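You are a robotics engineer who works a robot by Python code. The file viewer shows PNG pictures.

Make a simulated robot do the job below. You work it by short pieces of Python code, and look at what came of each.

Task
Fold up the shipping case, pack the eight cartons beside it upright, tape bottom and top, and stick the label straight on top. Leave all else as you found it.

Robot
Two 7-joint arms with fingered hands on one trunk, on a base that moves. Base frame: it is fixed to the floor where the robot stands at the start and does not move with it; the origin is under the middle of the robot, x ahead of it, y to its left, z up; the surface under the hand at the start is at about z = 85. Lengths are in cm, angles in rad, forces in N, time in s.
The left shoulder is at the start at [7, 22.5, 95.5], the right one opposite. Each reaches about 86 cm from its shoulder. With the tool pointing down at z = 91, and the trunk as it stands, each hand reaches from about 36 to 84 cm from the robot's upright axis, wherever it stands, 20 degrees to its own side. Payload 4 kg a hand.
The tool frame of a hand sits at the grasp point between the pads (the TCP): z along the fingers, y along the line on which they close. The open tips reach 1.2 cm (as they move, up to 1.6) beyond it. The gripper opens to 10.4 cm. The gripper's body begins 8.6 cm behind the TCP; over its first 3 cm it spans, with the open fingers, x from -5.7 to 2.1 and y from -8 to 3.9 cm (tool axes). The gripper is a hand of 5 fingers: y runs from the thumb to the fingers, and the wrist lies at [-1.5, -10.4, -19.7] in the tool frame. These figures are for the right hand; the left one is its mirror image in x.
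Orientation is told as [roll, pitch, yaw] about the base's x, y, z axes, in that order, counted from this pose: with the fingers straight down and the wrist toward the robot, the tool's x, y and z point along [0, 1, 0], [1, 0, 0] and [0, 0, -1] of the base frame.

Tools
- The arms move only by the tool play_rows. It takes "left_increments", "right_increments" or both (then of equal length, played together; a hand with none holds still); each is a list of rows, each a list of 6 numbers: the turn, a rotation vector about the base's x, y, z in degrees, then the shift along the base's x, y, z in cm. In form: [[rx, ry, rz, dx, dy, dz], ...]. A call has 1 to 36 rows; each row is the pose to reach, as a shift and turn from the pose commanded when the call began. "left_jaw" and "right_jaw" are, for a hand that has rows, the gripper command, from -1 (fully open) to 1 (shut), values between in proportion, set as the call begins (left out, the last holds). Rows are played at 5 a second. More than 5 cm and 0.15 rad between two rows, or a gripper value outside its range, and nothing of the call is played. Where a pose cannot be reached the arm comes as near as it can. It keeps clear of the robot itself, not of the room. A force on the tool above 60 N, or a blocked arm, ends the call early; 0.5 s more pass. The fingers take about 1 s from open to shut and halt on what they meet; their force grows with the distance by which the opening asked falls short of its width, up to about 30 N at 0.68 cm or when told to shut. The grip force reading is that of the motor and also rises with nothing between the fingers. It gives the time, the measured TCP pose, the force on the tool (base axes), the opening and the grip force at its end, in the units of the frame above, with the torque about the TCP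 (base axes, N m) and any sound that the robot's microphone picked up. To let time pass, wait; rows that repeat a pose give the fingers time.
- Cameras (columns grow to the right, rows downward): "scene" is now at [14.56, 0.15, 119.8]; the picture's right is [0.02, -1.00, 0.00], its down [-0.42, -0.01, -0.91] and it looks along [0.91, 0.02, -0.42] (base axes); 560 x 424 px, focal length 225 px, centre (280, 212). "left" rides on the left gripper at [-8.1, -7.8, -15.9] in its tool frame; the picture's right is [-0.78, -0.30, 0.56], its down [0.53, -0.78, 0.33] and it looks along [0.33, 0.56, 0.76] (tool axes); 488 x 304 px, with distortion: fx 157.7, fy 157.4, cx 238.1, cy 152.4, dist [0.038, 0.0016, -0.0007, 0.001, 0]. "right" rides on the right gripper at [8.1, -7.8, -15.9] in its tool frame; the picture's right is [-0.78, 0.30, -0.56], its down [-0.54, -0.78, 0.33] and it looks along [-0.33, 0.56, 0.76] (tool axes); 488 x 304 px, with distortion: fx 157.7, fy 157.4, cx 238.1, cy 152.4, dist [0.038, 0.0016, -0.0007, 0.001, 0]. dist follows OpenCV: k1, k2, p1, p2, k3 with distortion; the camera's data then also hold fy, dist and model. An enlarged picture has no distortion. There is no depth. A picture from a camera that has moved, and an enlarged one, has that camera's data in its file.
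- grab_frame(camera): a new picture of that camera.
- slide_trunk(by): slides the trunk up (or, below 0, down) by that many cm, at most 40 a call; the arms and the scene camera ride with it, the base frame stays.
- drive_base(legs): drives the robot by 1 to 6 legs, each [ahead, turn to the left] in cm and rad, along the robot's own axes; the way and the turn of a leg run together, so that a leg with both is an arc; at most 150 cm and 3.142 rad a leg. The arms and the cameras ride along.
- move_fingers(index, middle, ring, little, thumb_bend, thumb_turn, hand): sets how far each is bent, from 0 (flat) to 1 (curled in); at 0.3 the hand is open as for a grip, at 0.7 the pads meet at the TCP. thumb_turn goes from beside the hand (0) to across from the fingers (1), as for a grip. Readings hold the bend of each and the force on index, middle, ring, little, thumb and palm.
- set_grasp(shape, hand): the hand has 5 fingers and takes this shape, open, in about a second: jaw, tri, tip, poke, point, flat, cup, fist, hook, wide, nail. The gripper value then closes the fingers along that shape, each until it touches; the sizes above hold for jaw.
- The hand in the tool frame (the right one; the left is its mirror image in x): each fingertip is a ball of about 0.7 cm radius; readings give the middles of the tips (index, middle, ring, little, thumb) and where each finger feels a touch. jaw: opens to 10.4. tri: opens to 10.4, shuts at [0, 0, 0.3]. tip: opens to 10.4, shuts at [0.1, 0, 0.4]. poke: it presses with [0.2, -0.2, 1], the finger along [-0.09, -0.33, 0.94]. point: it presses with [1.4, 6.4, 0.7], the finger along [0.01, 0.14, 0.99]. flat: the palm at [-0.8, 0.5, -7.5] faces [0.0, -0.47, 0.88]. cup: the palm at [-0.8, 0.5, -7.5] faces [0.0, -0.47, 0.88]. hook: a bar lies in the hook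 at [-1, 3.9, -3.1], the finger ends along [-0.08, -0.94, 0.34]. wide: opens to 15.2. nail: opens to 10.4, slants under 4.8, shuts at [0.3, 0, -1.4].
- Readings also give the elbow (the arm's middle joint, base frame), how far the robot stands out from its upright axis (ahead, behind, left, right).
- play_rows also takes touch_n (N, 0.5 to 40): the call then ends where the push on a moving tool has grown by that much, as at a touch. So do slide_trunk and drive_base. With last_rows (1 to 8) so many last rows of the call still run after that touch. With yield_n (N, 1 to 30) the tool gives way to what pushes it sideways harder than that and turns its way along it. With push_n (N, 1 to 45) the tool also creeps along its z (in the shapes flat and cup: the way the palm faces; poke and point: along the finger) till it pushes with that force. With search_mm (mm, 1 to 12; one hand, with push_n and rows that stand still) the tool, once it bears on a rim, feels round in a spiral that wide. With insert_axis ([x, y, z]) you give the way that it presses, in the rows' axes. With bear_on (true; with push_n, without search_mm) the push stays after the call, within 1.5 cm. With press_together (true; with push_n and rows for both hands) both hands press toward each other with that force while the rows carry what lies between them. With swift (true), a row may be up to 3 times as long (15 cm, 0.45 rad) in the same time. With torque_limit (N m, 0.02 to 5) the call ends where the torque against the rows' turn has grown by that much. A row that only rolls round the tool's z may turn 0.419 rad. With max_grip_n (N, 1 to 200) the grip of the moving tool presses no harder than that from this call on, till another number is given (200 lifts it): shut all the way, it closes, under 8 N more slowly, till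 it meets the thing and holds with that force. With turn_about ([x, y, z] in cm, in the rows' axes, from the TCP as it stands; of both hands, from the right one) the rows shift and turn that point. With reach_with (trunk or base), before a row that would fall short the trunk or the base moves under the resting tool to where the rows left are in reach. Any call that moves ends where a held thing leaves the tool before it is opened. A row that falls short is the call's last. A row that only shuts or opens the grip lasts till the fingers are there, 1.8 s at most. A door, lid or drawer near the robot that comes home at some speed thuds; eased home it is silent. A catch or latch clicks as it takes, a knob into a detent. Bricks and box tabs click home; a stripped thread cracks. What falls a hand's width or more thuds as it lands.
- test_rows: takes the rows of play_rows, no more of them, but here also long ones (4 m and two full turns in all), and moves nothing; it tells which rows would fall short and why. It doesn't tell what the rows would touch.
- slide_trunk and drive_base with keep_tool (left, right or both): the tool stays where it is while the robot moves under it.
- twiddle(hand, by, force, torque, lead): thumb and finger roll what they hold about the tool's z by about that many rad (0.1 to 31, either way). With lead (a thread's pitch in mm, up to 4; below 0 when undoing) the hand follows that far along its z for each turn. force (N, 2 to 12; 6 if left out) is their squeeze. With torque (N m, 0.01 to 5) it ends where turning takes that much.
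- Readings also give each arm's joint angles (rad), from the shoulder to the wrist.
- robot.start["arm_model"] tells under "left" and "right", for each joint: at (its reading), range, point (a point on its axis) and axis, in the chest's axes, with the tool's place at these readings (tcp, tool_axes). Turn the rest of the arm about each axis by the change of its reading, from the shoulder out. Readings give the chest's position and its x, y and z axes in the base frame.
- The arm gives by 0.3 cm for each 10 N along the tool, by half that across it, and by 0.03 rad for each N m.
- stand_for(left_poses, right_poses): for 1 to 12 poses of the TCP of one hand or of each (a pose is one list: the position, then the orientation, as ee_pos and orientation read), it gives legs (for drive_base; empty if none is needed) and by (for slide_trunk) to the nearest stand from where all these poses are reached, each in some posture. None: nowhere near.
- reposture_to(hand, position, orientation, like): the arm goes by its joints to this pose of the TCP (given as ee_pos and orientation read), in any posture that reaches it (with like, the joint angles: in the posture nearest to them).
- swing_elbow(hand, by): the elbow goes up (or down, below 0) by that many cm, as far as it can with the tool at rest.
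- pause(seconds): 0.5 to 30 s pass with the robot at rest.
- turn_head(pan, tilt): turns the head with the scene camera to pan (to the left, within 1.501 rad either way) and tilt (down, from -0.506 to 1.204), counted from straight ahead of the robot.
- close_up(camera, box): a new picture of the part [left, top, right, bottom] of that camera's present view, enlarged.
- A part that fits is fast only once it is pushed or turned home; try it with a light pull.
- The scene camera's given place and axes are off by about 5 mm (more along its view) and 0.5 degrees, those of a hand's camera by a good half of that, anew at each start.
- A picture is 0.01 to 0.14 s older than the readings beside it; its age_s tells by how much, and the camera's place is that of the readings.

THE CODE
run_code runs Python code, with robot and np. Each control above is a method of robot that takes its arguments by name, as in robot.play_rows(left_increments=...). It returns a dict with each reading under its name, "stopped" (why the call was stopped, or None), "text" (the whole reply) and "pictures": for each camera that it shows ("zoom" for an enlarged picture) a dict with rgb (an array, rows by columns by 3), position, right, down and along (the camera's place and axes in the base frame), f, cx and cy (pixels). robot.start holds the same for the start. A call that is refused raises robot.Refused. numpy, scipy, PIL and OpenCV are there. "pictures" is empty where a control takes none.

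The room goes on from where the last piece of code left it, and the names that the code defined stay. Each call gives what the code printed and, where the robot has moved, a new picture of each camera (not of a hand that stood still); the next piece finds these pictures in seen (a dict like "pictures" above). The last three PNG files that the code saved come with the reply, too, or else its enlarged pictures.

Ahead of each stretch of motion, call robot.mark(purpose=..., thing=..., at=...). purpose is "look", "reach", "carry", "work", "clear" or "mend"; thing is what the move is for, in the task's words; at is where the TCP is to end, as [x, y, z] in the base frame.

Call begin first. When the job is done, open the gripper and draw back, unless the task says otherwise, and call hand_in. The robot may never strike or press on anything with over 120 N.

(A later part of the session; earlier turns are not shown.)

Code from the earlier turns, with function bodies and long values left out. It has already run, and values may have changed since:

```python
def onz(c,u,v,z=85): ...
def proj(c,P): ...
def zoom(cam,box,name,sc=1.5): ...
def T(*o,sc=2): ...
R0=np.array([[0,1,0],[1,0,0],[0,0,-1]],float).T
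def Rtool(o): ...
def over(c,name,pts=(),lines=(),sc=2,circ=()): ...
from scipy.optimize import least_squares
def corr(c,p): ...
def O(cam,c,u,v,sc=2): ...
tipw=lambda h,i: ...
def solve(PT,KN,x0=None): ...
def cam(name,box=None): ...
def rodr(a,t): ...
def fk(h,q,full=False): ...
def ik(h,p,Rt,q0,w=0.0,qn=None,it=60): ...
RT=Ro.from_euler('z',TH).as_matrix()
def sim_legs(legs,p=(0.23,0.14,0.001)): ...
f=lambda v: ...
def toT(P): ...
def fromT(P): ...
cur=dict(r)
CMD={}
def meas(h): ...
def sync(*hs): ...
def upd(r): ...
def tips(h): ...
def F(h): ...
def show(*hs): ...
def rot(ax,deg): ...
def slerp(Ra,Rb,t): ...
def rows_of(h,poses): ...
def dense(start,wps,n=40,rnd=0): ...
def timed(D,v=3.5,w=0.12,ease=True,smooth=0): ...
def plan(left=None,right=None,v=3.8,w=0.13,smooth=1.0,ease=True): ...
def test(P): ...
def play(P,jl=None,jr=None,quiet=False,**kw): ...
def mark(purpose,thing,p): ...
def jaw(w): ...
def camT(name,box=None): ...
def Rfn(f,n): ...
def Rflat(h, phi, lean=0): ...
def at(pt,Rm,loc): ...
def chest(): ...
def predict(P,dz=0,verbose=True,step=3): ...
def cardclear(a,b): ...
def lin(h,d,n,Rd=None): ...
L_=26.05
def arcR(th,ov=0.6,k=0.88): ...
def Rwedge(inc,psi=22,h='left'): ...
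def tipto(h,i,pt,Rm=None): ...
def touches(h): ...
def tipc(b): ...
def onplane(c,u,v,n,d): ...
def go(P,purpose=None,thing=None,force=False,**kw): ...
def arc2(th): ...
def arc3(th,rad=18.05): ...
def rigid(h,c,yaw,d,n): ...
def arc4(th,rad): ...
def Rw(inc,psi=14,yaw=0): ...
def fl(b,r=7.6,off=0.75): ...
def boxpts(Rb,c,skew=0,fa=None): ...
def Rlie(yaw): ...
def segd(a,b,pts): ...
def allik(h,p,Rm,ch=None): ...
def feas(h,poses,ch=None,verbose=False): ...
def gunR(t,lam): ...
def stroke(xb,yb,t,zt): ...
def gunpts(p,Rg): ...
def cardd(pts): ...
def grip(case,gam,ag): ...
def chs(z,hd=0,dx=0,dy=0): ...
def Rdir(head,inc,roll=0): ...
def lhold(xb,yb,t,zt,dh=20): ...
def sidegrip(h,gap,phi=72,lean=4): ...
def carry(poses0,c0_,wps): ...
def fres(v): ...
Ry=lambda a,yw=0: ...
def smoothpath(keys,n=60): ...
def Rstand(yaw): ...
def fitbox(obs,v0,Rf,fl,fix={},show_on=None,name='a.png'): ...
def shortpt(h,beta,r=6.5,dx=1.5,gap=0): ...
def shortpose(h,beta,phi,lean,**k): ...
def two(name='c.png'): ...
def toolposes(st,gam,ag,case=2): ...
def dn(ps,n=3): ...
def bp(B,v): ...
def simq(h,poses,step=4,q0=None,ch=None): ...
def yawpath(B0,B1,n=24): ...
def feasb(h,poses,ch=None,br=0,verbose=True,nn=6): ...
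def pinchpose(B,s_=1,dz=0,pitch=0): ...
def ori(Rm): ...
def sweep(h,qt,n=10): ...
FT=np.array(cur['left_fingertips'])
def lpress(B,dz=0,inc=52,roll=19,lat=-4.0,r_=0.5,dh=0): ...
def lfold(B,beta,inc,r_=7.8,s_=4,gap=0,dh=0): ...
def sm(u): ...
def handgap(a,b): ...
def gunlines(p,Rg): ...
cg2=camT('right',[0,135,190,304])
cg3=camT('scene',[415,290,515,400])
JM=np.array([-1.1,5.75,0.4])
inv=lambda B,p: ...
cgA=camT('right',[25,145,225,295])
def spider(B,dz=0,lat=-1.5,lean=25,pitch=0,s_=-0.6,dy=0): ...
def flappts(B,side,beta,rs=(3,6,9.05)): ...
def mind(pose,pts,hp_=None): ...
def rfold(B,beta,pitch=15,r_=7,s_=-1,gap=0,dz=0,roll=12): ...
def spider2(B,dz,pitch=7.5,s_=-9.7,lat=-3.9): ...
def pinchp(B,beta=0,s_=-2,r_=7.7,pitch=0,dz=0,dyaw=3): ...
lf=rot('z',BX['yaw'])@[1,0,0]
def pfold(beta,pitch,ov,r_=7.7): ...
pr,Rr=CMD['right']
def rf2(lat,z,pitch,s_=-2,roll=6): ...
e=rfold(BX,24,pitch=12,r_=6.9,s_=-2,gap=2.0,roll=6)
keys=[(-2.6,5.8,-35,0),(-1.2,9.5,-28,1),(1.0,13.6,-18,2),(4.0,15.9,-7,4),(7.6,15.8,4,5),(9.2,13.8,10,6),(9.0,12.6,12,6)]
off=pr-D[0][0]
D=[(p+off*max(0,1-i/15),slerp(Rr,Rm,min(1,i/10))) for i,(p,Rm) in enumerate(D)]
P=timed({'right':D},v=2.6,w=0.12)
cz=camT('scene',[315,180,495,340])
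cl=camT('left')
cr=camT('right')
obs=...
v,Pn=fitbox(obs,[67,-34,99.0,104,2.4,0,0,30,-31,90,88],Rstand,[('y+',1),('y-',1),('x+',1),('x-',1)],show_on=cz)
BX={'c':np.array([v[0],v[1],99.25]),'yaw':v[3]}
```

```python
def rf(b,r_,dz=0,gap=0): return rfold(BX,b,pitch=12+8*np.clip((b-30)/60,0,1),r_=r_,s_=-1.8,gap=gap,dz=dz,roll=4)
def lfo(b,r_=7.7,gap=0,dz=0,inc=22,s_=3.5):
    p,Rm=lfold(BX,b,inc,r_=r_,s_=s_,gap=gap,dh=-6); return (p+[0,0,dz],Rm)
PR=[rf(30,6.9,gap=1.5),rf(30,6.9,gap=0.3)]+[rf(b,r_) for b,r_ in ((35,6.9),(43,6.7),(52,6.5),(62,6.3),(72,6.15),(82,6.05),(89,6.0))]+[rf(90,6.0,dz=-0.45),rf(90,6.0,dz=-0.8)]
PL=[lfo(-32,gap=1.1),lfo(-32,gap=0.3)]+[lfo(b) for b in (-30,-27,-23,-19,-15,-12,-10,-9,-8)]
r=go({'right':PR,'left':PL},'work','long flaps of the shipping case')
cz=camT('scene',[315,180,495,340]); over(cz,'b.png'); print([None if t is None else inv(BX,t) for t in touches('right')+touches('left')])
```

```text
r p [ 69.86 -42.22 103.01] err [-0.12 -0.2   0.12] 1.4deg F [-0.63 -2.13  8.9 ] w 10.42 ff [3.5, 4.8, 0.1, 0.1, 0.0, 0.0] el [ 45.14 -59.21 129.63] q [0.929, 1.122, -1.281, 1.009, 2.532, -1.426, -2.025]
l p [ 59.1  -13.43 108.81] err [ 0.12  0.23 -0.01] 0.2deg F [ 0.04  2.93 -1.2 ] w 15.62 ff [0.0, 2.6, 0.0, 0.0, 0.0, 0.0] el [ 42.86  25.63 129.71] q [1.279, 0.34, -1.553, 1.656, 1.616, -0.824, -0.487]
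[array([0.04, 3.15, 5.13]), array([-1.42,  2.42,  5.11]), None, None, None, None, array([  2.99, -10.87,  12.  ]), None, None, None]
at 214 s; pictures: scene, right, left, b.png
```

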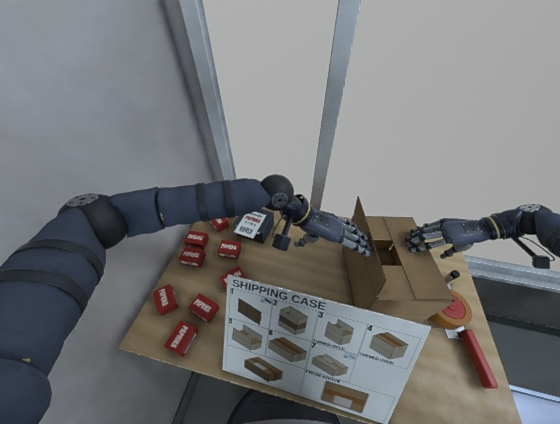

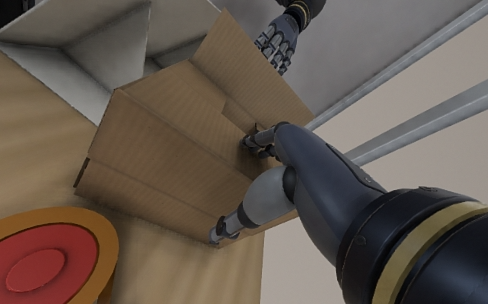

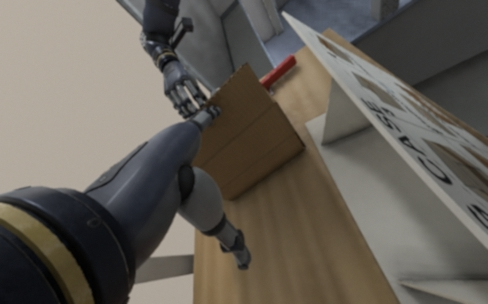

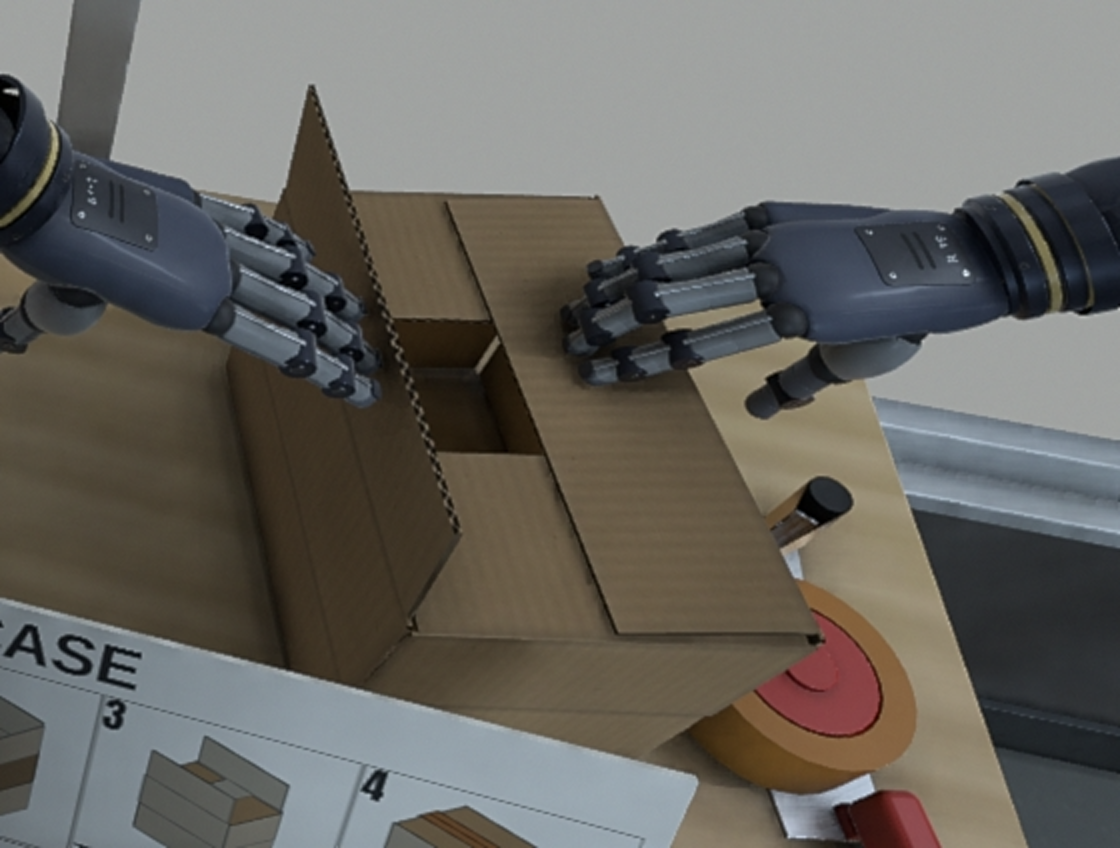

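```python
BX['c']=BX['c']+lf*0.4-[0,0,0.1]
pr,Rr=CMD['right']; hold=(pr+[0,0,-0.45],Rr)
PL=[CMD['left']]+[lfo(b,r_=r_,inc=22-4*max(0,b)/65) for b,r_ in ((-5,7.7),(3,7.7),(12,7.7),(21,7.7),(30,7.7),(39,7.7),(48,7.8),(57,7.9),(65,8.1))]
r=go({'left':PL,'right':[hold]*len(PL)},'work','long flaps of the shipping case')
cz=camT('scene',[315,180,495,340]); over(cz,'b.png'); print([None if t is None else inv(BX,t) for t in touches('right')+touches('left')])
```

```text
l p [ 60.99 -22.29 105.13] err [-0.01 -0.04  0.29] 0.7deg F [-0.97  3.59  2.7 ] w 15.62 ff [0.1, 4.0, 0.1, 0.0, 0.0, 0.0] el [ 44.79  18.38 125.92] q [1.185, 0.11, -1.562, 1.419, 1.58, -0.719, -0.536]
r p [ 69.94 -41.97 103.05] err [-0.05  0.06  0.61] 2.2deg F [-0.1  -3.93 13.4 ] w 10.32 ff [2.0, 12.1, 0.1, 0.0, 0.0, 0.0] el [ 45.6  -59.16 129.21] q [0.925, 1.115, -1.274, 0.991, 2.543, -1.442, -2.032]
[array([-0.02,  3.31,  5.26]), array([-1.44,  2.63,  5.23]), None, None, None, None, array([ 3.46, -1.98,  9.33]), None, None, None]
at 217 s; pictures: scene, left, b.png
```

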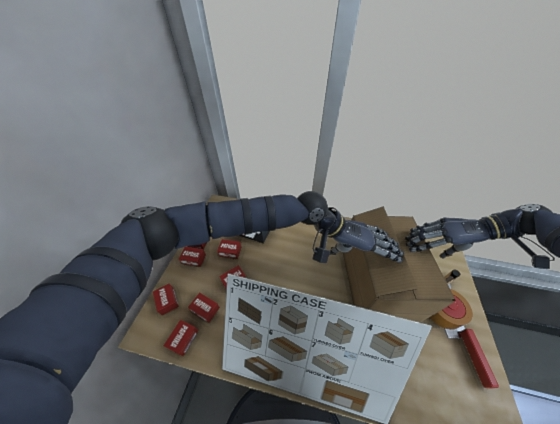

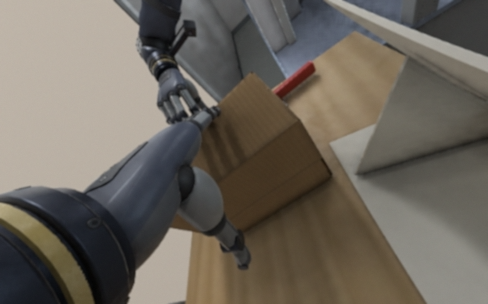

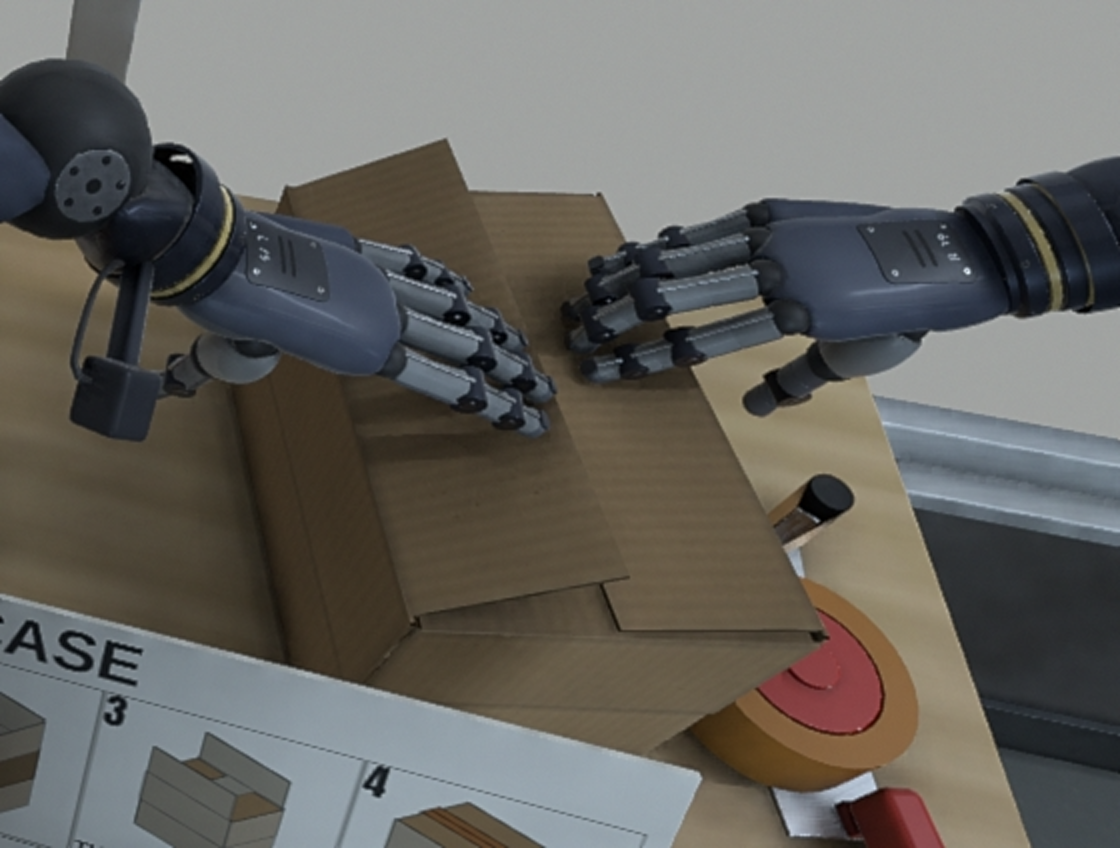

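```python
cl=camT('left'); cr=camT('right')
obs=[(('y-',1,-1,'t'),cz,447,139),(('y-',1,1,'t'),cz,629,577),(('y+',1,1,'t'),cz,619,630),(('x+',1,-1,'w'),cz,417,630),(('x+',1,1,'w'),cz,820,642),(('y-',1,-1,'w'),cz,285,188),(('y+',1,-1,'w'),cz,602,195),(('x+',-1,1,'w'),cz,716,711),(('y-',1,1,'t'),cl,506,146),(('y-',1,1,'w'),cl,598,241)]
v,Pn=fitbox(obs,[67,-34,99.2,104,2.4,0,0,90,65],Rstand,[('y+',1),('y-',1)],show_on=cz)
BX={'c':np.array([v[0],v[1],99.15]),'yaw':v[3]}; print(inv(BX,tips('left')[1]))
```

```text
fit [ 67.11 -33.3   99.06 104.09   1.96  -0.52   0.1   91.57  61.68] res 1.3
[ 3.35 -2.15  9.79]
at 217 s; pictures: a.png
```

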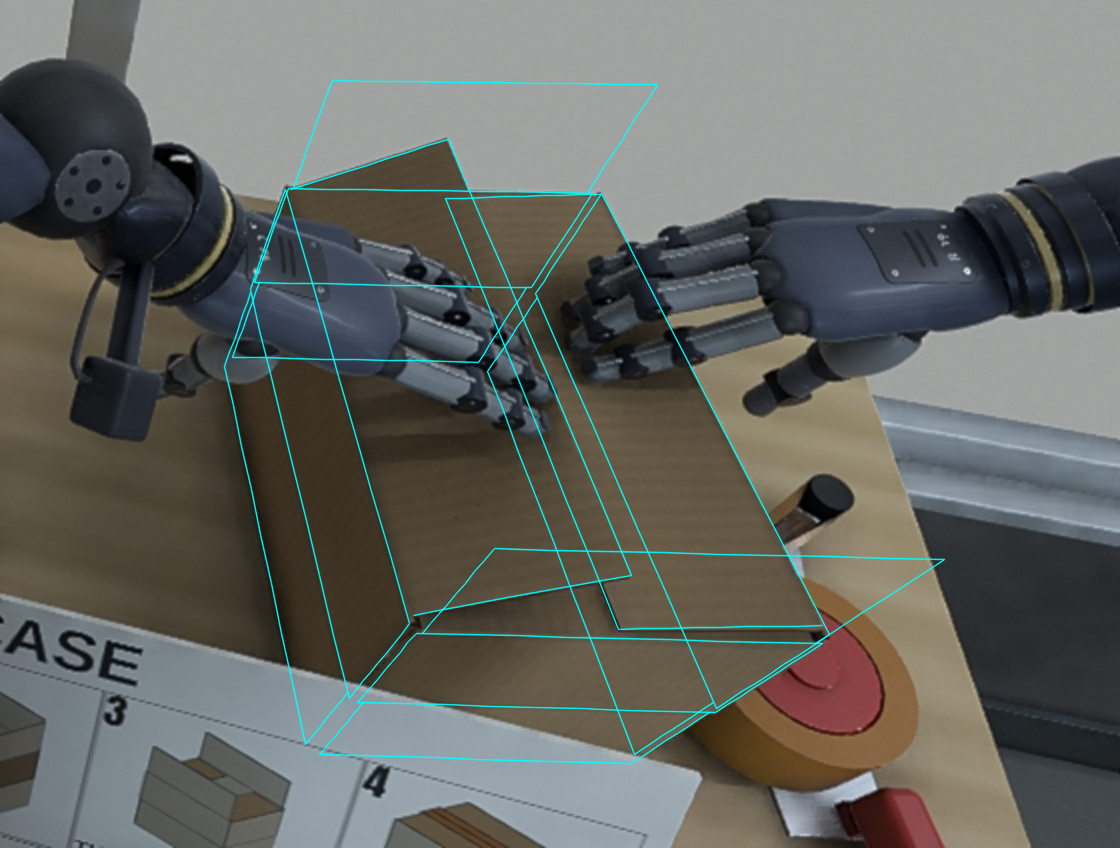

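```python
def lh(lat,z,inc,s_=3.4,dh=-6): return at(bp(BX,[s_,lat,z]),Rdir(BX['yaw']+180+dh,inc),FT[1])
PL=[lh(*k) for k in ((-1.5,9.15,17),(-0.6,8.5,15.5),(0.2,7.7,14),(0.8,6.9,12.5),(1.1,6.2,11),(1.15,5.6,10),(1.15,5.15,10))]
r=go({'left':PL},'work','long flaps of the shipping case'); show('right')
cz=camT('scene',[315,180,495,340]); over(cz,'b.png'); print([None if t is None else inv(BX,t) for t in touches('right')+touches('left')]); print(np.array([inv(BX,t) for t in tips('left')]))
```

```text
l p [ 61.87 -25.82  99.6 ] err [0.17 0.07 0.43] 1.0deg F [-0.12  0.52  4.2 ] w 15.86 ff [2.7, 0.6, 0.4, 0.1, 0.1, 0.0] el [ 42.45  14.82 120.57] q [0.981, 0.023, -1.492, 1.206, 1.686, -0.609, -0.864]
r p [ 69.82 -42.02 103.01] err [-0.17  0.    0.57] 2.2deg F [-1.28 -1.12 13.3 ] w 10.33 ff [1.9, 11.9, 0.0, 0.0, 0.1, 0.0] el [ 45.41 -59.06 129.56] q [0.923, 1.112, -1.274, 0.99, 2.543, -1.438, -2.037]
[array([-0.05,  3.58,  5.17]), array([-1.46,  3.  ,  5.2 ]), None, None, None, array([ 5.31, -0.41,  5.69]), array([3.2 , 0.86, 5.17]), array([ 0.84, -0.41,  5.55]), None, None]
[[  5.32  -0.34   6.19]
 [  3.2    0.9    5.76]
 [  0.84   0.32   6.05]
 [ -1.51  -2.05   6.36]
 [  0.61 -15.44  -1.11]]
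at 219 s; pictures: scene, left, b.png
```

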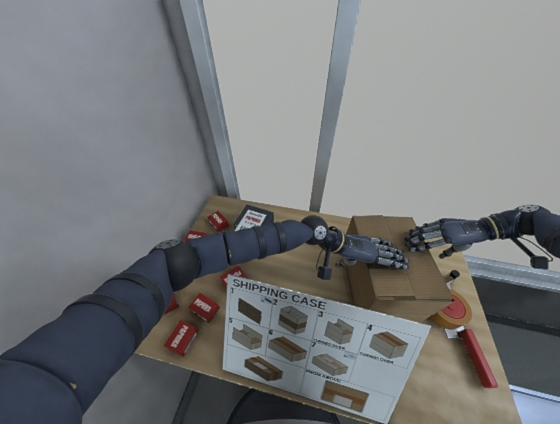

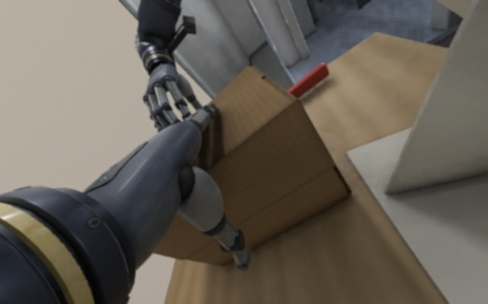

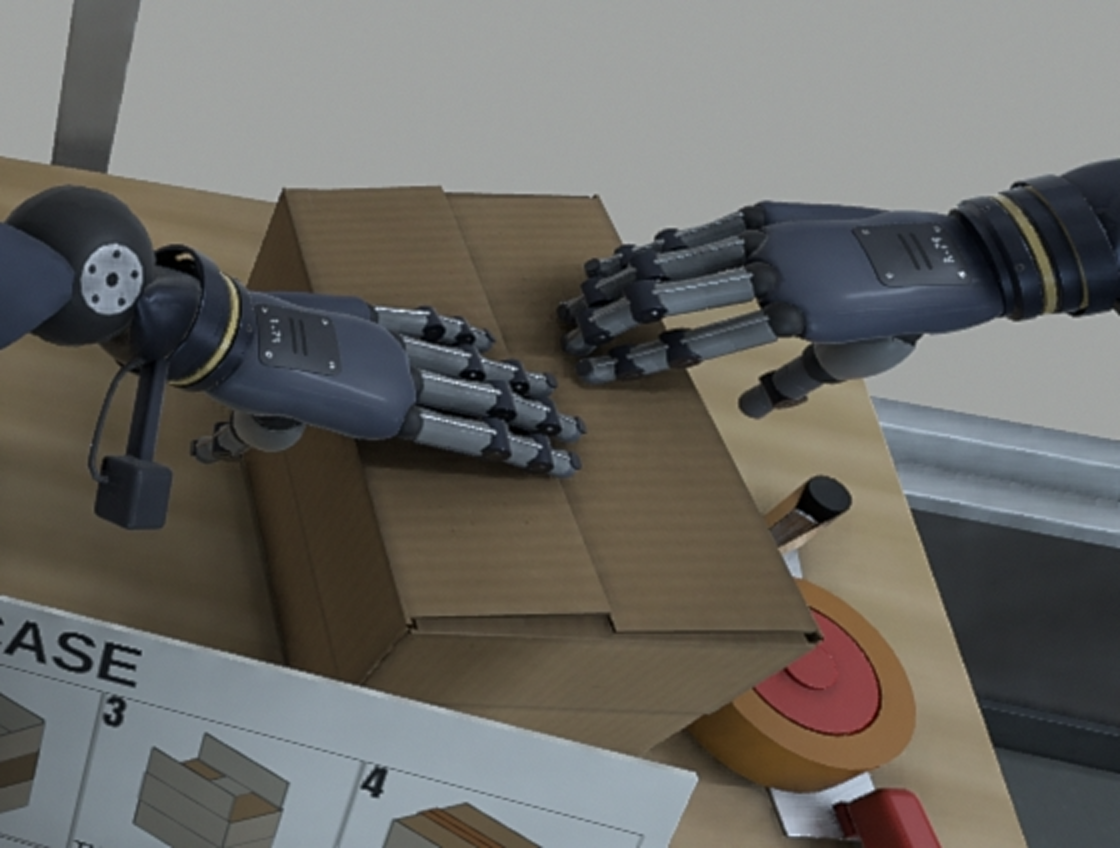

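```python
hub=T((cgA,647,253),(cg2,416,256),(cz,813,665)); rol=T((cgA,776,505),(cg2,490,515),(cz,826,497)); bl=T((cgA,779,428),(cg2,518,442))
pc1=T((cgA,400,283),(cg2,197,244)); pc2=T((cgA,495,184),(cg2,320,158),(cg3,428,373))
for n_,x in (('hub',hub),('roller',rol),('blade',bl),('plate-b',pc1),('plate+b',pc2)): print(n_,x)
cg4=camT('scene',[415,255,515,400]); over(cg4,'a.png'); over(cgA,'b.png'); cl=camT('left'); cr=camT('right'); two()
```

```text
hub (array([ 61.75, -53.25,  90.76]), [0.11, 0.11, 0.02])
roller (array([ 73.3 , -57.05,  90.03]), [0.02, 0.04, 0.05])
blade (array([ 71.64, -54.75,  90.14]), [0.07, 0.07])
plate-b (array([ 55.14, -58.66,  85.27]), [0.1, 0.1])
plate+b (array([ 54.1 , -53.18,  85.15]), [0.12, 0.1, 0.14])
at 219 s; pictures: a.png, b.png, c.png
```

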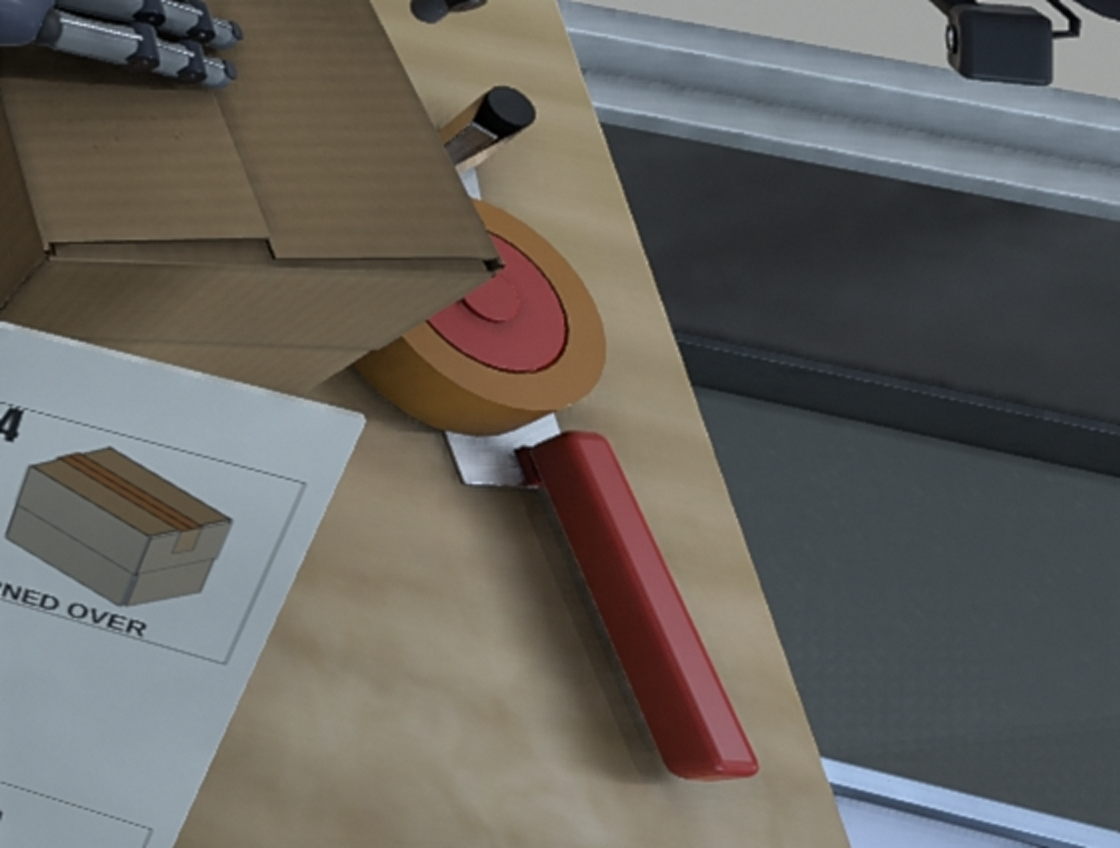

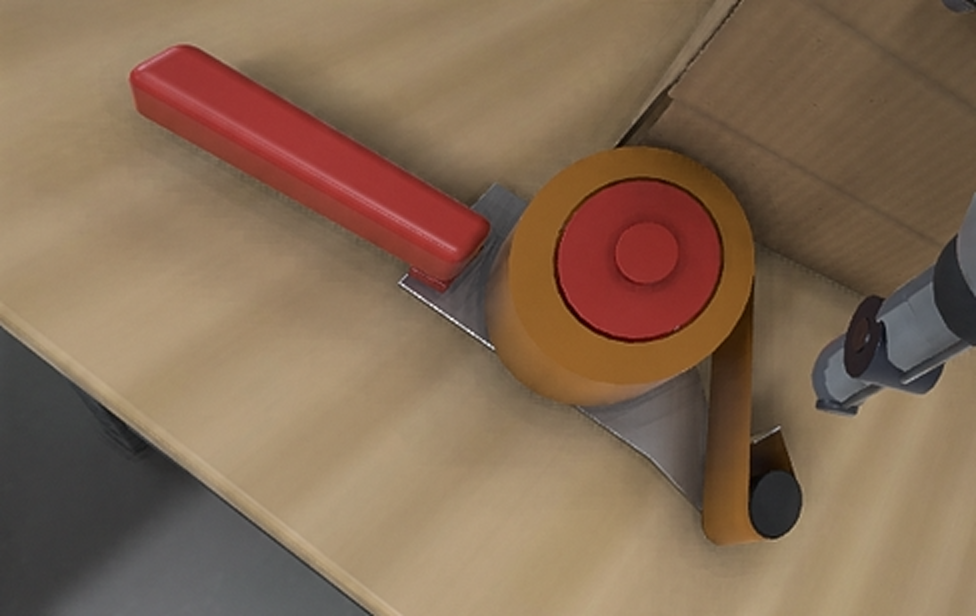

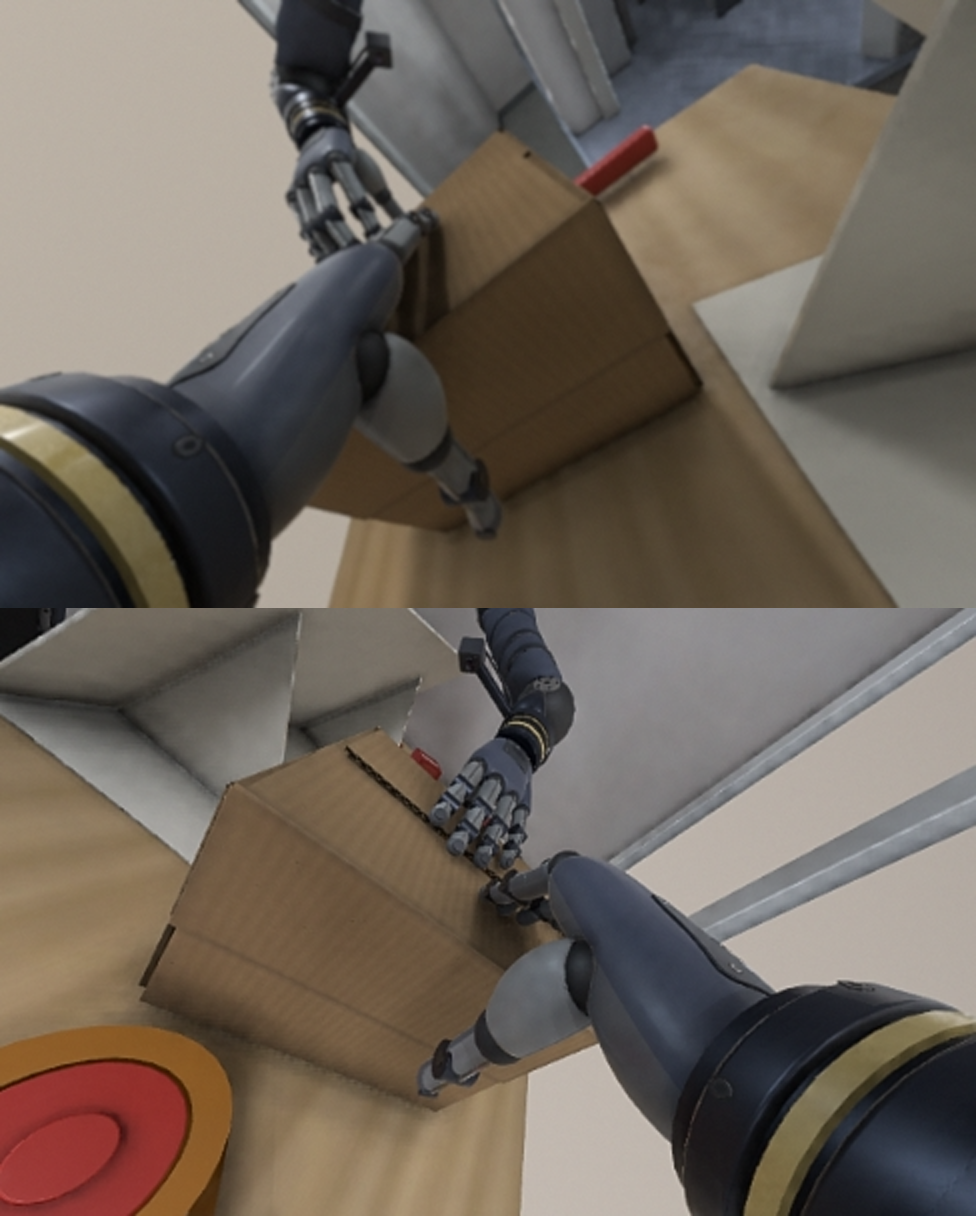

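```python
def gframe(yaw): 
    a=np.array([np.cos(np.radians(yaw)),np.sin(np.radians(yaw)),0]); return np.array([a,[a[1],-a[0],0],[0,0,1.]]).T
O=np.array([73.3,-57.05,87.7])
ob=[((0,1,1),cgA,492,221),((0,0,1),cgA,452,259),((1,1,1),cgA,184,41),((1,0,1),cgA,128,73),((0,0,0),cgA,443,284),((1,0,0),cgA,134,112),
    ((0,1,1),cg4,560,432),((0,0,1),cg4,606,433),((1,1,1),cg4,713,770),((1,0,1),cg4,760,771),((1,1,0),cg4,671,779),((0,1,0),cg4,534,452)]
def hc(x,k): return O+gframe(x[0])@np.array([x[1+k[0]],x[3+k[1]],x[5+k[2]]])
so=least_squares(lambda x:np.concatenate([proj(c,hc(x,k))-[u/2,w/2] for k,c,u,w in ob]),[190,17,30,1.9,3.9,-1.5,1.5]); print(so.x,np.abs(so.fun).max())
Rg=gframe(so.x[0]); print(Rg)
for n_,x in (('hub',hub),('blade',bl),('p1',pc1),('p2',pc2)): print(n_,Rg.T@(x[0]-O))
print('roll R',[np.linalg.norm((onz(cgA,u/2,w/2,90.1)-hub[0])[:2]).round(2) for u,w in ((510,265),(753,255),(636,147),(628,384))],'roller r',[np.linalg.norm((onz(cgA,u/2,w/2,90.03)-rol[0])[:2]).round(2) for u,w in ((751,505),(802,505),(778,471),(775,539))])
print('plate',[Rg.T@(onz(cgA,u/2,w/2,85.25)-O) for u,w in ((645,455),(703,512),(575,407))])
```

```text
[190.76  16.7   29.49   2.32   4.31  -1.11   1.59] 3.2999314497112664
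[[-0.98 -0.19  0.  ]
 [-0.19  0.98  0.  ]
 [ 0.    0.    1.  ]]
hub [10.64  5.89  3.06]
blade [1.2  2.57 2.44]
p1 [18.14  1.81 -2.43]
p2 [18.14  7.39 -2.55]
roll R [np.float64(5.31), np.float64(5.43), np.float64(5.63), np.float64(5.18)] roller r [np.float64(1.17), np.float64(1.26), np.float64(1.25), np.float64(1.17)]
plate [array([ 5.04,  0.53, -2.45]), array([ 1.3 , -0.36, -2.45]), array([ 8.98,  0.89, -2.45])]
at 219 s; pictures: none, as the robot has not moved
```

```python
GH=(O.copy(),gframe(190.76)); RR=1.2
def grip2(gam=6,ag=21.3,wg=-0.2):
    g=np.radians(gam); z=np.array([-np.sin(g),0,-np.cos(g)]); y=np.array([0,1.,0])
    return np.array([ag,3.3,wg]),np.array([-np.cross(y,z),y,z]).T
GT=grip2()
def g2t(p,Rg,GT_=None):
    pg,Rt_=GT_ or GT; return (p+Rg@pg,Rg@Rt_)
def gpose(B,s_,z,lam,lat=0): return (bp(B,[s_,lat,z]),gunR(B['yaw']+90,lam))
ZT=5.35; SE=L_/2+0.3
def strokeB(B,l0=-12,l1=58):
    e=SE+RR
    return [gpose(B,*k) for k in [(-e-1.5,ZT-4.5,l0),(-e,ZT-4.5,l0),(-e,ZT,l0+4),(-SE,ZT+RR,2),(-7,ZT+RR,10),(0,ZT+RR,22),(7,ZT+RR,35),(SE,ZT+RR,48),(e,ZT,55),(e,ZT-4.8,l1),(e,ZT-4.8,35)]]
gr=g2t(*GH); print(gr[0],np.linalg.det(gr[1]))
for zc in (138.7,135):
    for l0 in (-12,-22):
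        print(zc,l0,feasb('right',dn([g2t(*x) for x in strokeB(BX,l0)],2),(chest()[0]*[1,1,0]+[0,0,zc],chest()[1]),0,verbose=(l0==-12),nn=7))
def gunpts(p,Rg):
    L2=[(a,3.3+b,w) for a in (17,21,25,29.5) for b in (-1.1,1.1) for w in (-1.3,1.7)]+[(10.64+5.4*np.cos(k),5.89+5.4*np.sin(k),w) for k in np.linspace(0,6.28,13) for w in (-2.7,2.4)]+[(18.1,1.8,-2.6),(18.1,7.4,-2.6),(5,0.5,-2.6),(0,0,-2.6),(0,0,2.4)]
    return np.array(L2)@Rg.T+p
print([cardd(gunpts(*x)).min().round(1) for x in dn(strokeB(BX),2)])
```

```text
[ 51.76 -57.78  87.5 ] 1.0
  br 0 sw -65 [ 1.05  0.51 -0.2   0.44  1.79 -1.34  0.11] [ 54.62 -43.63 126.13]
  br 0 sw -65 [ 0.89  0.56 -0.1   0.77  1.77 -1.32  0.27] [ 52.07 -45.73 122.71]
  br 0 sw -65 [ 0.47  0.61  0.19  1.39  1.87 -1.26  0.3 ] [ 43.64 -49.62 115.75]
  br 0 sw -75 [ 0.06  0.37  0.68  1.86  1.96 -1.45  0.18] [ 31.94 -46.16 108.57]
  br 0 sw -55 [-0.44  0.24  0.9   2.02  2.44 -1.56 -0.34] [ 15.81 -46.33 109.54]
  br 0 sw -30 [-0.72  0.26  0.77  1.83  2.67 -1.79 -0.95] [  8.65 -48.24 114.01]
  br 0 sw -25 [-0.78  0.43  0.73  1.96  2.63 -1.42 -0.67] [  9.84 -53.37 116.83]
138.7 -12 (3.6, 63.3)
138.7 -22 (-99, 66.8)
  br 0 sw -60 [ 1.05  0.56 -0.27  0.58  1.85 -1.31  0.23] [ 54.24 -45.03 122.67]
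  br 0 sw -60 [ 0.93  0.61 -0.19  0.84  1.84 -1.29  0.36] [ 52.2  -47.11 120.34]
  br 0 sw -60 [ 0.51  0.69  0.12  1.43  1.93 -1.2   0.37] [ 44.22 -51.67 114.07]
  br 0 sw -65 [ 0.01  0.53  0.62  1.91  2.07 -1.29  0.22] [ 31.46 -50.91 107.11]
  br 0 sw -55 [-0.44  0.29  0.94  2.1   2.48 -1.49 -0.25] [ 16.29 -47.72 106.3 ]
  br 0 sw -40 [-0.65  0.18  0.91  1.94  2.66 -1.79 -0.75] [  9.37 -45.7  108.58]
  br 0 sw -35 [-0.71  0.36  0.85  2.05  2.57 -1.44 -0.46] [ 10.37 -51.13 111.02]
135 -12 (3.6, 62.5)
135 -22 (-99, 66.0)
[np.float64(37.6), np.float64(36.9), np.float64(36.2), np.float64(35.5), np.float64(35.0), np.float64(34.3), np.float64(33.4), np.float64(29.7), np.float64(26.0), np.float64(21.6), np.float64(17.2), np.float64(12.8), np.float64(8.4), np.float64(4.5), np.float64(1.7), np.float64(1.7), np.float64(2.1), np.float64(1.9), np.float64(2.3), np.float64(2.0), np.float64(1.3)]
at 219 s; pictures: none, as the robot has not moved
```

```python
pr,Rr=CMD['right']; pre=(gr[0]+[0,0,6],gr[1])
rt=-lf
Pr=plan(right=[(pr+[0,0,3.2]+rt*1.5,Rr),(pr+[-2,0,3.5]+rt*9,slerp(Rr,gr[1],.3)),(gr[0]+[2,-0.5,13],slerp(Rr,gr[1],.9)),pre],v=3.4)['right']
Pr=[(pr+[0,0,0.15],Rr),(pr+[0,0,0.5],Rr)]+Pr
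PL=[lh(1.25,z,10.5) for z in (4.7,4.35,4.15)]; PL+=[PL[-1]]*(len(Pr)-3)
P={'right':Pr,'left':PL}; _=predict({'right':Pr},step=4)
print([inv(BX,a+b@[-1,7.4,-1]).round(1).tolist() for a,b in Pr])
r=go(P,'reach','tape gun')
cz=camT('scene',[315,180,495,340]); over(cz,'b.png'); cr=camT('right'); over(cr,'c.png',lines=[(hc(so.x,a),hc(so.x,b)) for a,b in (((0,0,1),(1,0,1)),((0,1,1),(1,1,1)),((0,0,1),(0,1,1)),((1,0,1),(1,1,1)),((0,0,0),(1,0,0)))],pts=[hub[0],rol[0]]); print([None if t is None else inv(BX,t) for t in touches('left')])
```

```text
r 3 e0.0 el [ 44.65 -60.1  130.96] wr [ 74.01 -61.09 120.86] card 21.8 [ 0.99  1.17 -1.28  0.99  2.49 -1.49 -2.  ]
r 7 e0.0 el [ 37.94 -64.65 134.96] wr [ 65.88 -67.06 121.58] card 25.4 [ 0.87  1.44 -1.32  1.22  2.47 -1.35 -2.11]
r 11 e0.0 el [ 32.7  -66.48 139.4 ] wr [ 54.72 -68.86 117.61] card 27.1 [ 0.69  1.66 -1.5   1.48  2.58 -1.02 -2.34]
r 13 e0.0 el [ 33.89 -66.19 137.58] wr [ 53.14 -68.15 113.27] card 26.7 [ 0.64  1.59 -1.57  1.45  2.63 -0.91 -2.43]
[[-1.7, 2.6, 7.0], [-1.7, 2.6, 7.3], [-1.7, 3.4, 8.5], [-1.1, 5.8, 9.7], [-0.2, 8.6, 9.7], [1.6, 10.5, 9.1], [4.4, 11.4, 8.0], [7.5, 11.9, 6.8], [10.7, 12.5, 5.5], [13.8, 13.0, 4.3], [16.5, 13.4, 2.7], [18.3, 13.3, 0.2], [19.2, 12.9, -3.1], [19.5, 12.7, -4.6]]
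r p [ 51.66 -57.84  93.06] err [-0.1  -0.05 -0.44] 0.5deg F [-0.13  1.13 -0.2 ] w 10.09 ff [0.0, 0.0, 0.0, 0.0, 0.1, 0.0] el [ 34.42 -65.97 137.47] q [0.529, 1.58, -1.473, 1.429, 2.648, -0.923, -2.457]
l p [ 61.91 -26.17  99.06] err [ 0.2  -0.22  0.8 ] 1.9deg F [-0.65  0.4   9.2 ] w 16.0 ff [2.6, 5.4, 0.7, 0.5, 0.0, 0.0] el [ 42.6   14.4  120.28] q [0.965, 0.014, -1.489, 1.19, 1.684, -0.6, -0.883]
[array([ 5.34, -0.31,  5.42]), array([3.35, 1.3 , 5.28]), array([0.94, 0.68, 5.22]), array([-1.48, -1.75,  5.39]), None]
at 223 s; pictures: scene, right, left, b.png, c.png
```

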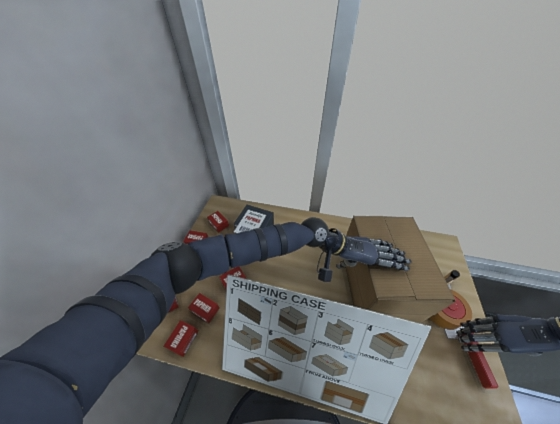

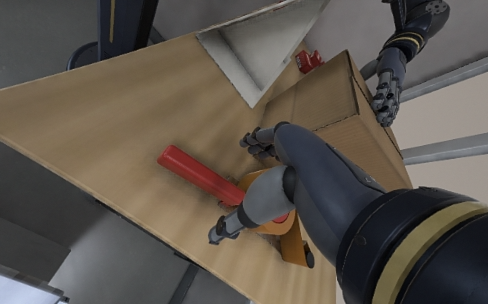

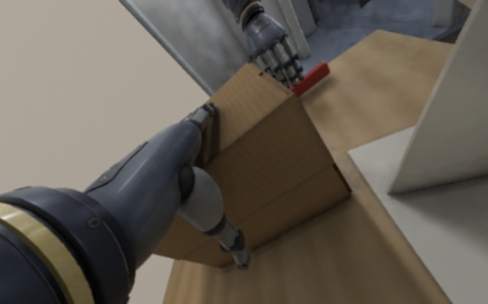

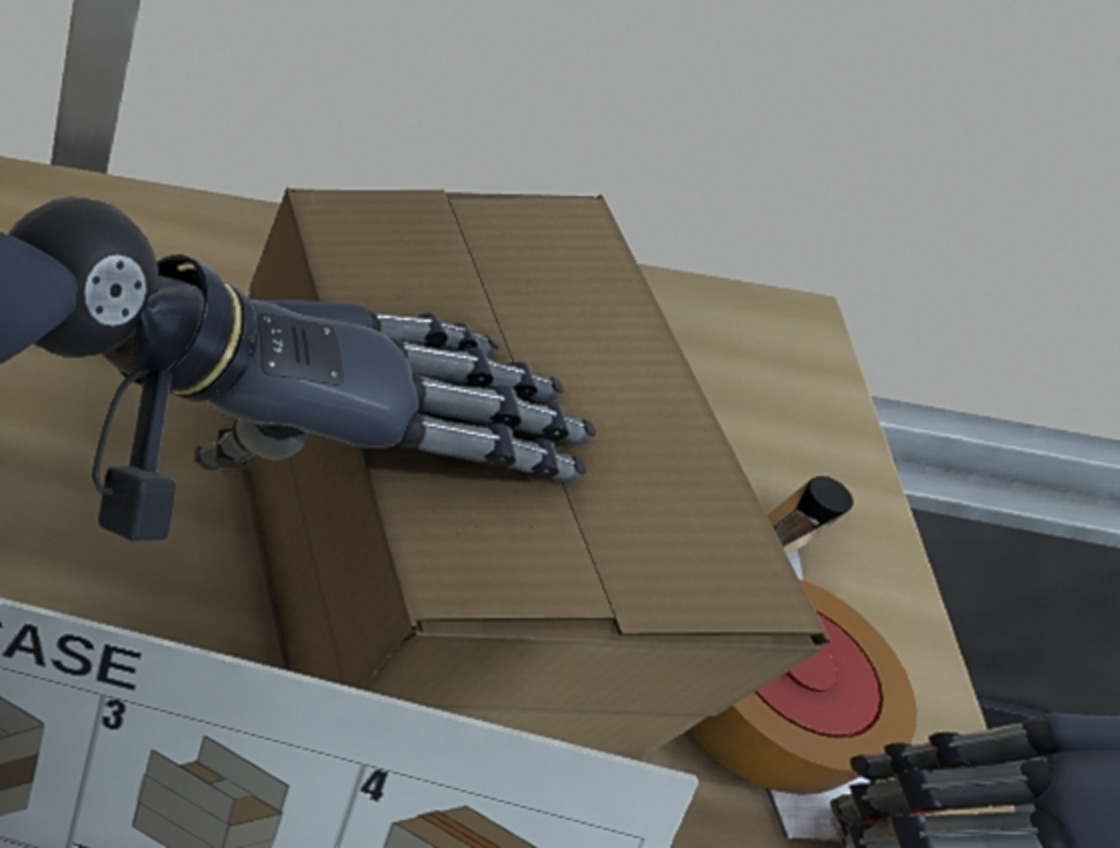

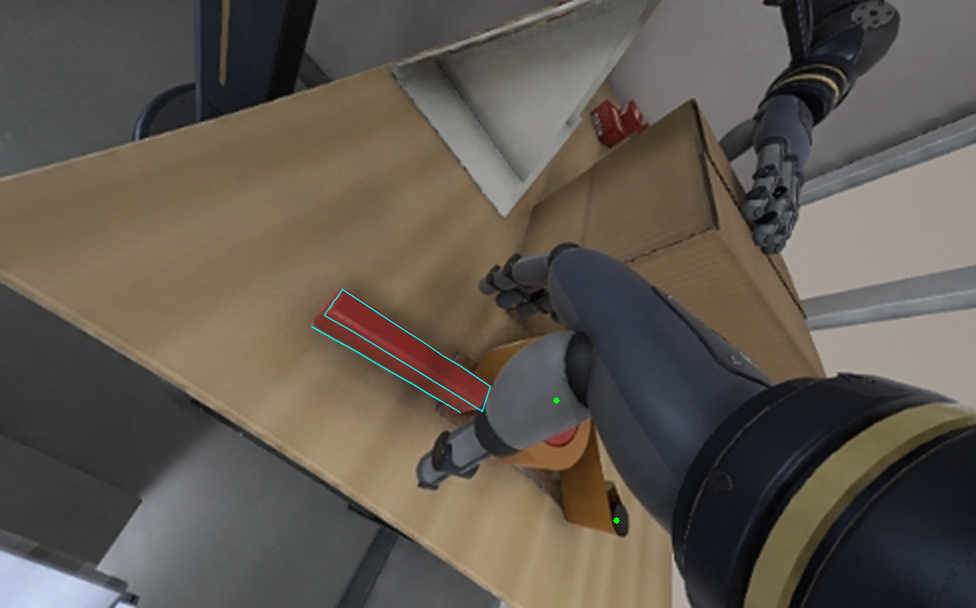

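```python
g0=(gr[0]+[0.05,0.03,0.3],gr[1])
P=plan(right=[g0],v=1.7)
r=go(P,'reach','tape gun',jr=jaw(5.5))
r=play({'right':[g0]},jr=1.0,max_grip_n=200)
gi=lambda p:GH[1].T@(np.array(p)-GH[0])
print([None if t is None else gi(t) for t in touches('right')],cur['right_grip_force'])
cr=camT('right'); over(cr,'c.png',lines=[(hc(so.x,a),hc(so.x,b)) for a,b in (((0,0,1),(1,0,1)),((0,1,1),(1,1,1)),((0,0,1),(0,1,1)),((1,0,1),(1,1,1)),((0,0,0),(1,0,0)))],pts=[hub[0],rol[0]])
cg4=camT('scene',[415,255,535,400]); over(cg4,'a.png',pts=[hub[0],rol[0]])
```

```text
r p [ 51.89 -57.84  87.38] err [ 0.08 -0.09 -0.42] 0.5deg F [ 0.26  0.37 -0.1 ] w 5.09 ff [0.1, 0.1, 0.0, 0.0, 0.1, 0.0] el [ 36.64 -64.92 133.23] q [0.616, 1.436, -1.656, 1.269, 2.744, -0.899, -2.573]
r p [ 51.71 -57.93  87.45] err [-0.1  -0.17 -0.35] 0.4deg F [-0.99  1.47  0.3 ] w 1.34 ff [15.8, 8.7, 3.1, 0.7, 27.6, 0.0] el [ 36.67 -65.07 133.18] q [0.613, 1.44, -1.655, 1.274, 2.745, -0.894, -2.573]
[array([21.8 ,  4.37, -0.74]), array([20.31,  4.12, -0.49]), array([18.74,  4.08, -0.01]), array([17.37,  3.88,  1.5 ]), array([21.47,  2.06, -0.57])] 30.1
at 226 s; pictures: scene, right, c.png, a.png
```

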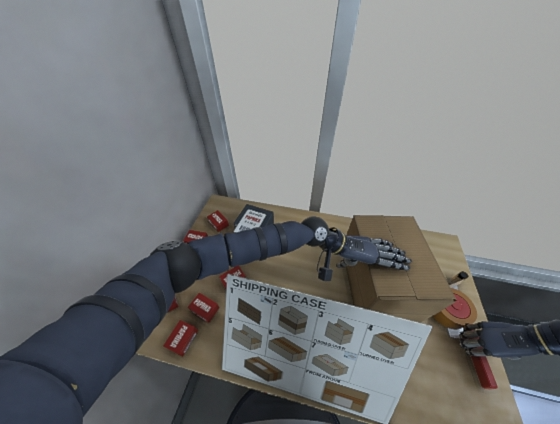

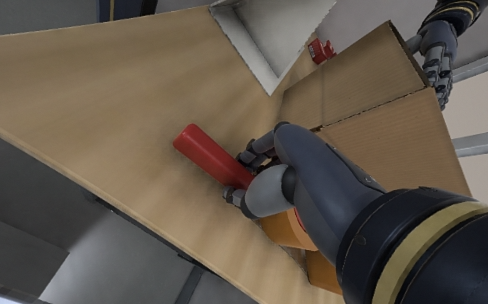

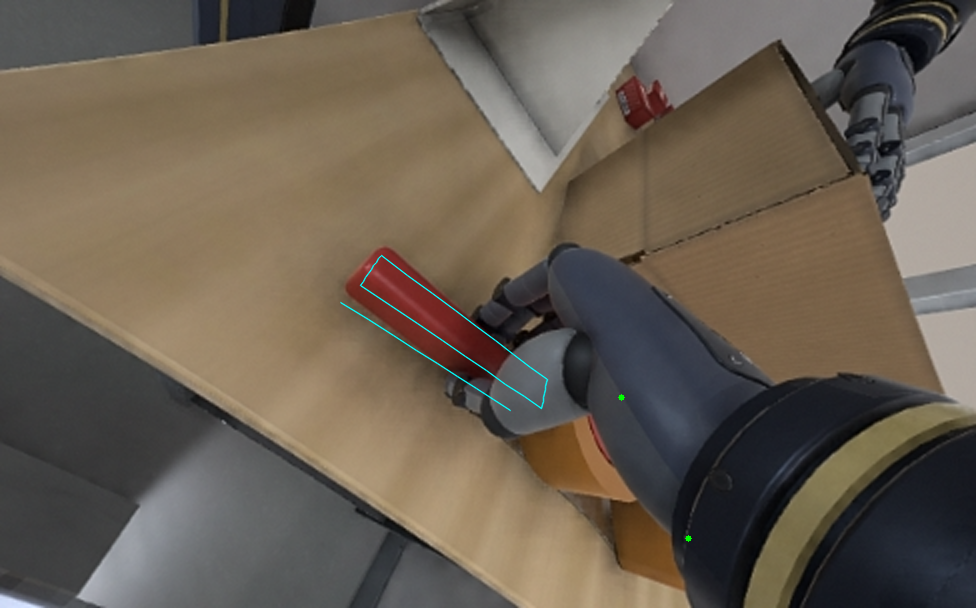

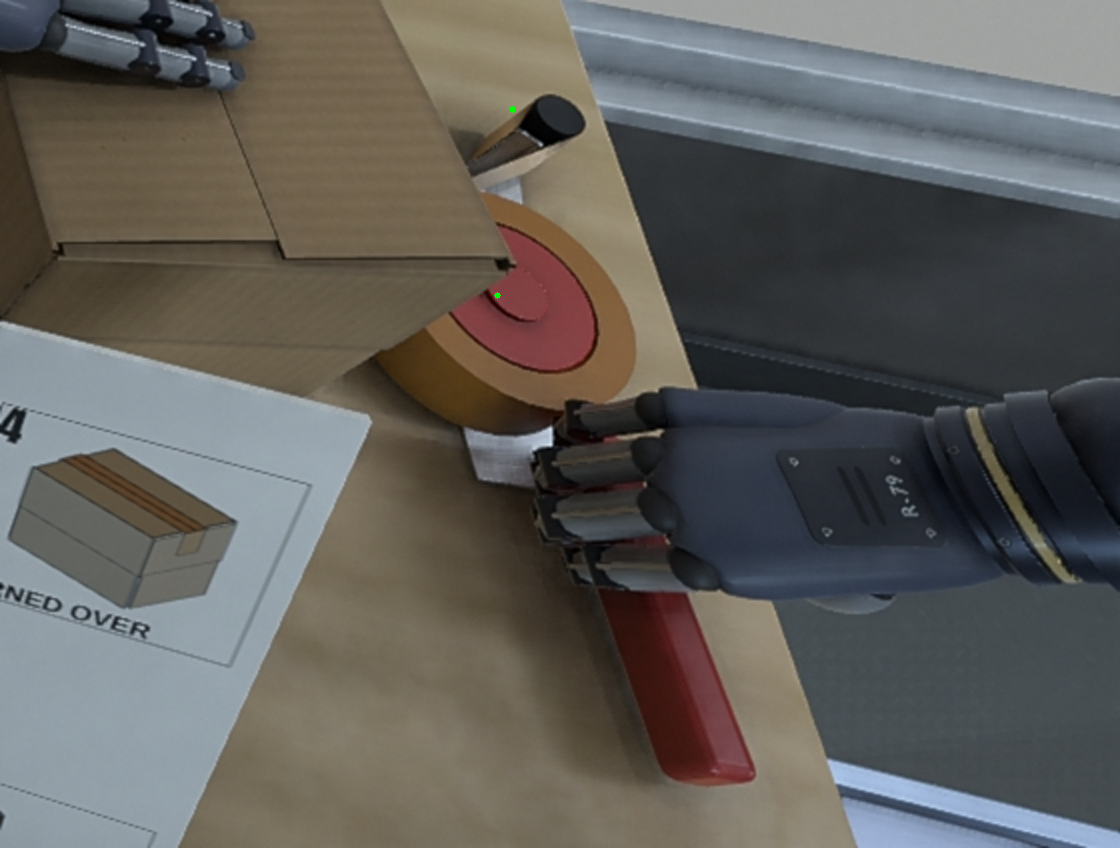

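```python
pr,Rr=CMD['right']
r=go({'right':[(pr+[0,0,z],Rr) for z in (0.4,1.2,2.3,3.3,4.0,4.0,4.0)]},'carry','tape gun')
print(cur['right_mean force'],RT.T@np.array(cur['right_torque']),cur['right_touch'])
cr=camT('right'); over(cr,'c.png'); cg4=camT('scene',[415,245,535,400]); over(cg4,'a.png')
```

```text
r p [ 51.78 -57.88  91.46] err [-0.03 -0.12 -0.34] 0.4deg F [ 0.14 -0.43 -2.7 ] w 1.28 ff [18.6, 7.8, 3.9, 1.6, 31.1, 0.0] el [ 34.85 -66.11 136.28] q [0.649, 1.546, -1.614, 1.396, 2.67, -0.908, -2.482]
[-0.1, -0.34, -2.56] [-0.15  0.06 -0.01] [[0.75, 1.21, 0.33], [-1.02, 1.0, 0.32], [-2.79, 0.86, 0.03], [-4.07, 0.89, -0.76], [0.17, -1.1, 0.39]]
at 228 s; pictures: scene, right, c.png, a.png
```

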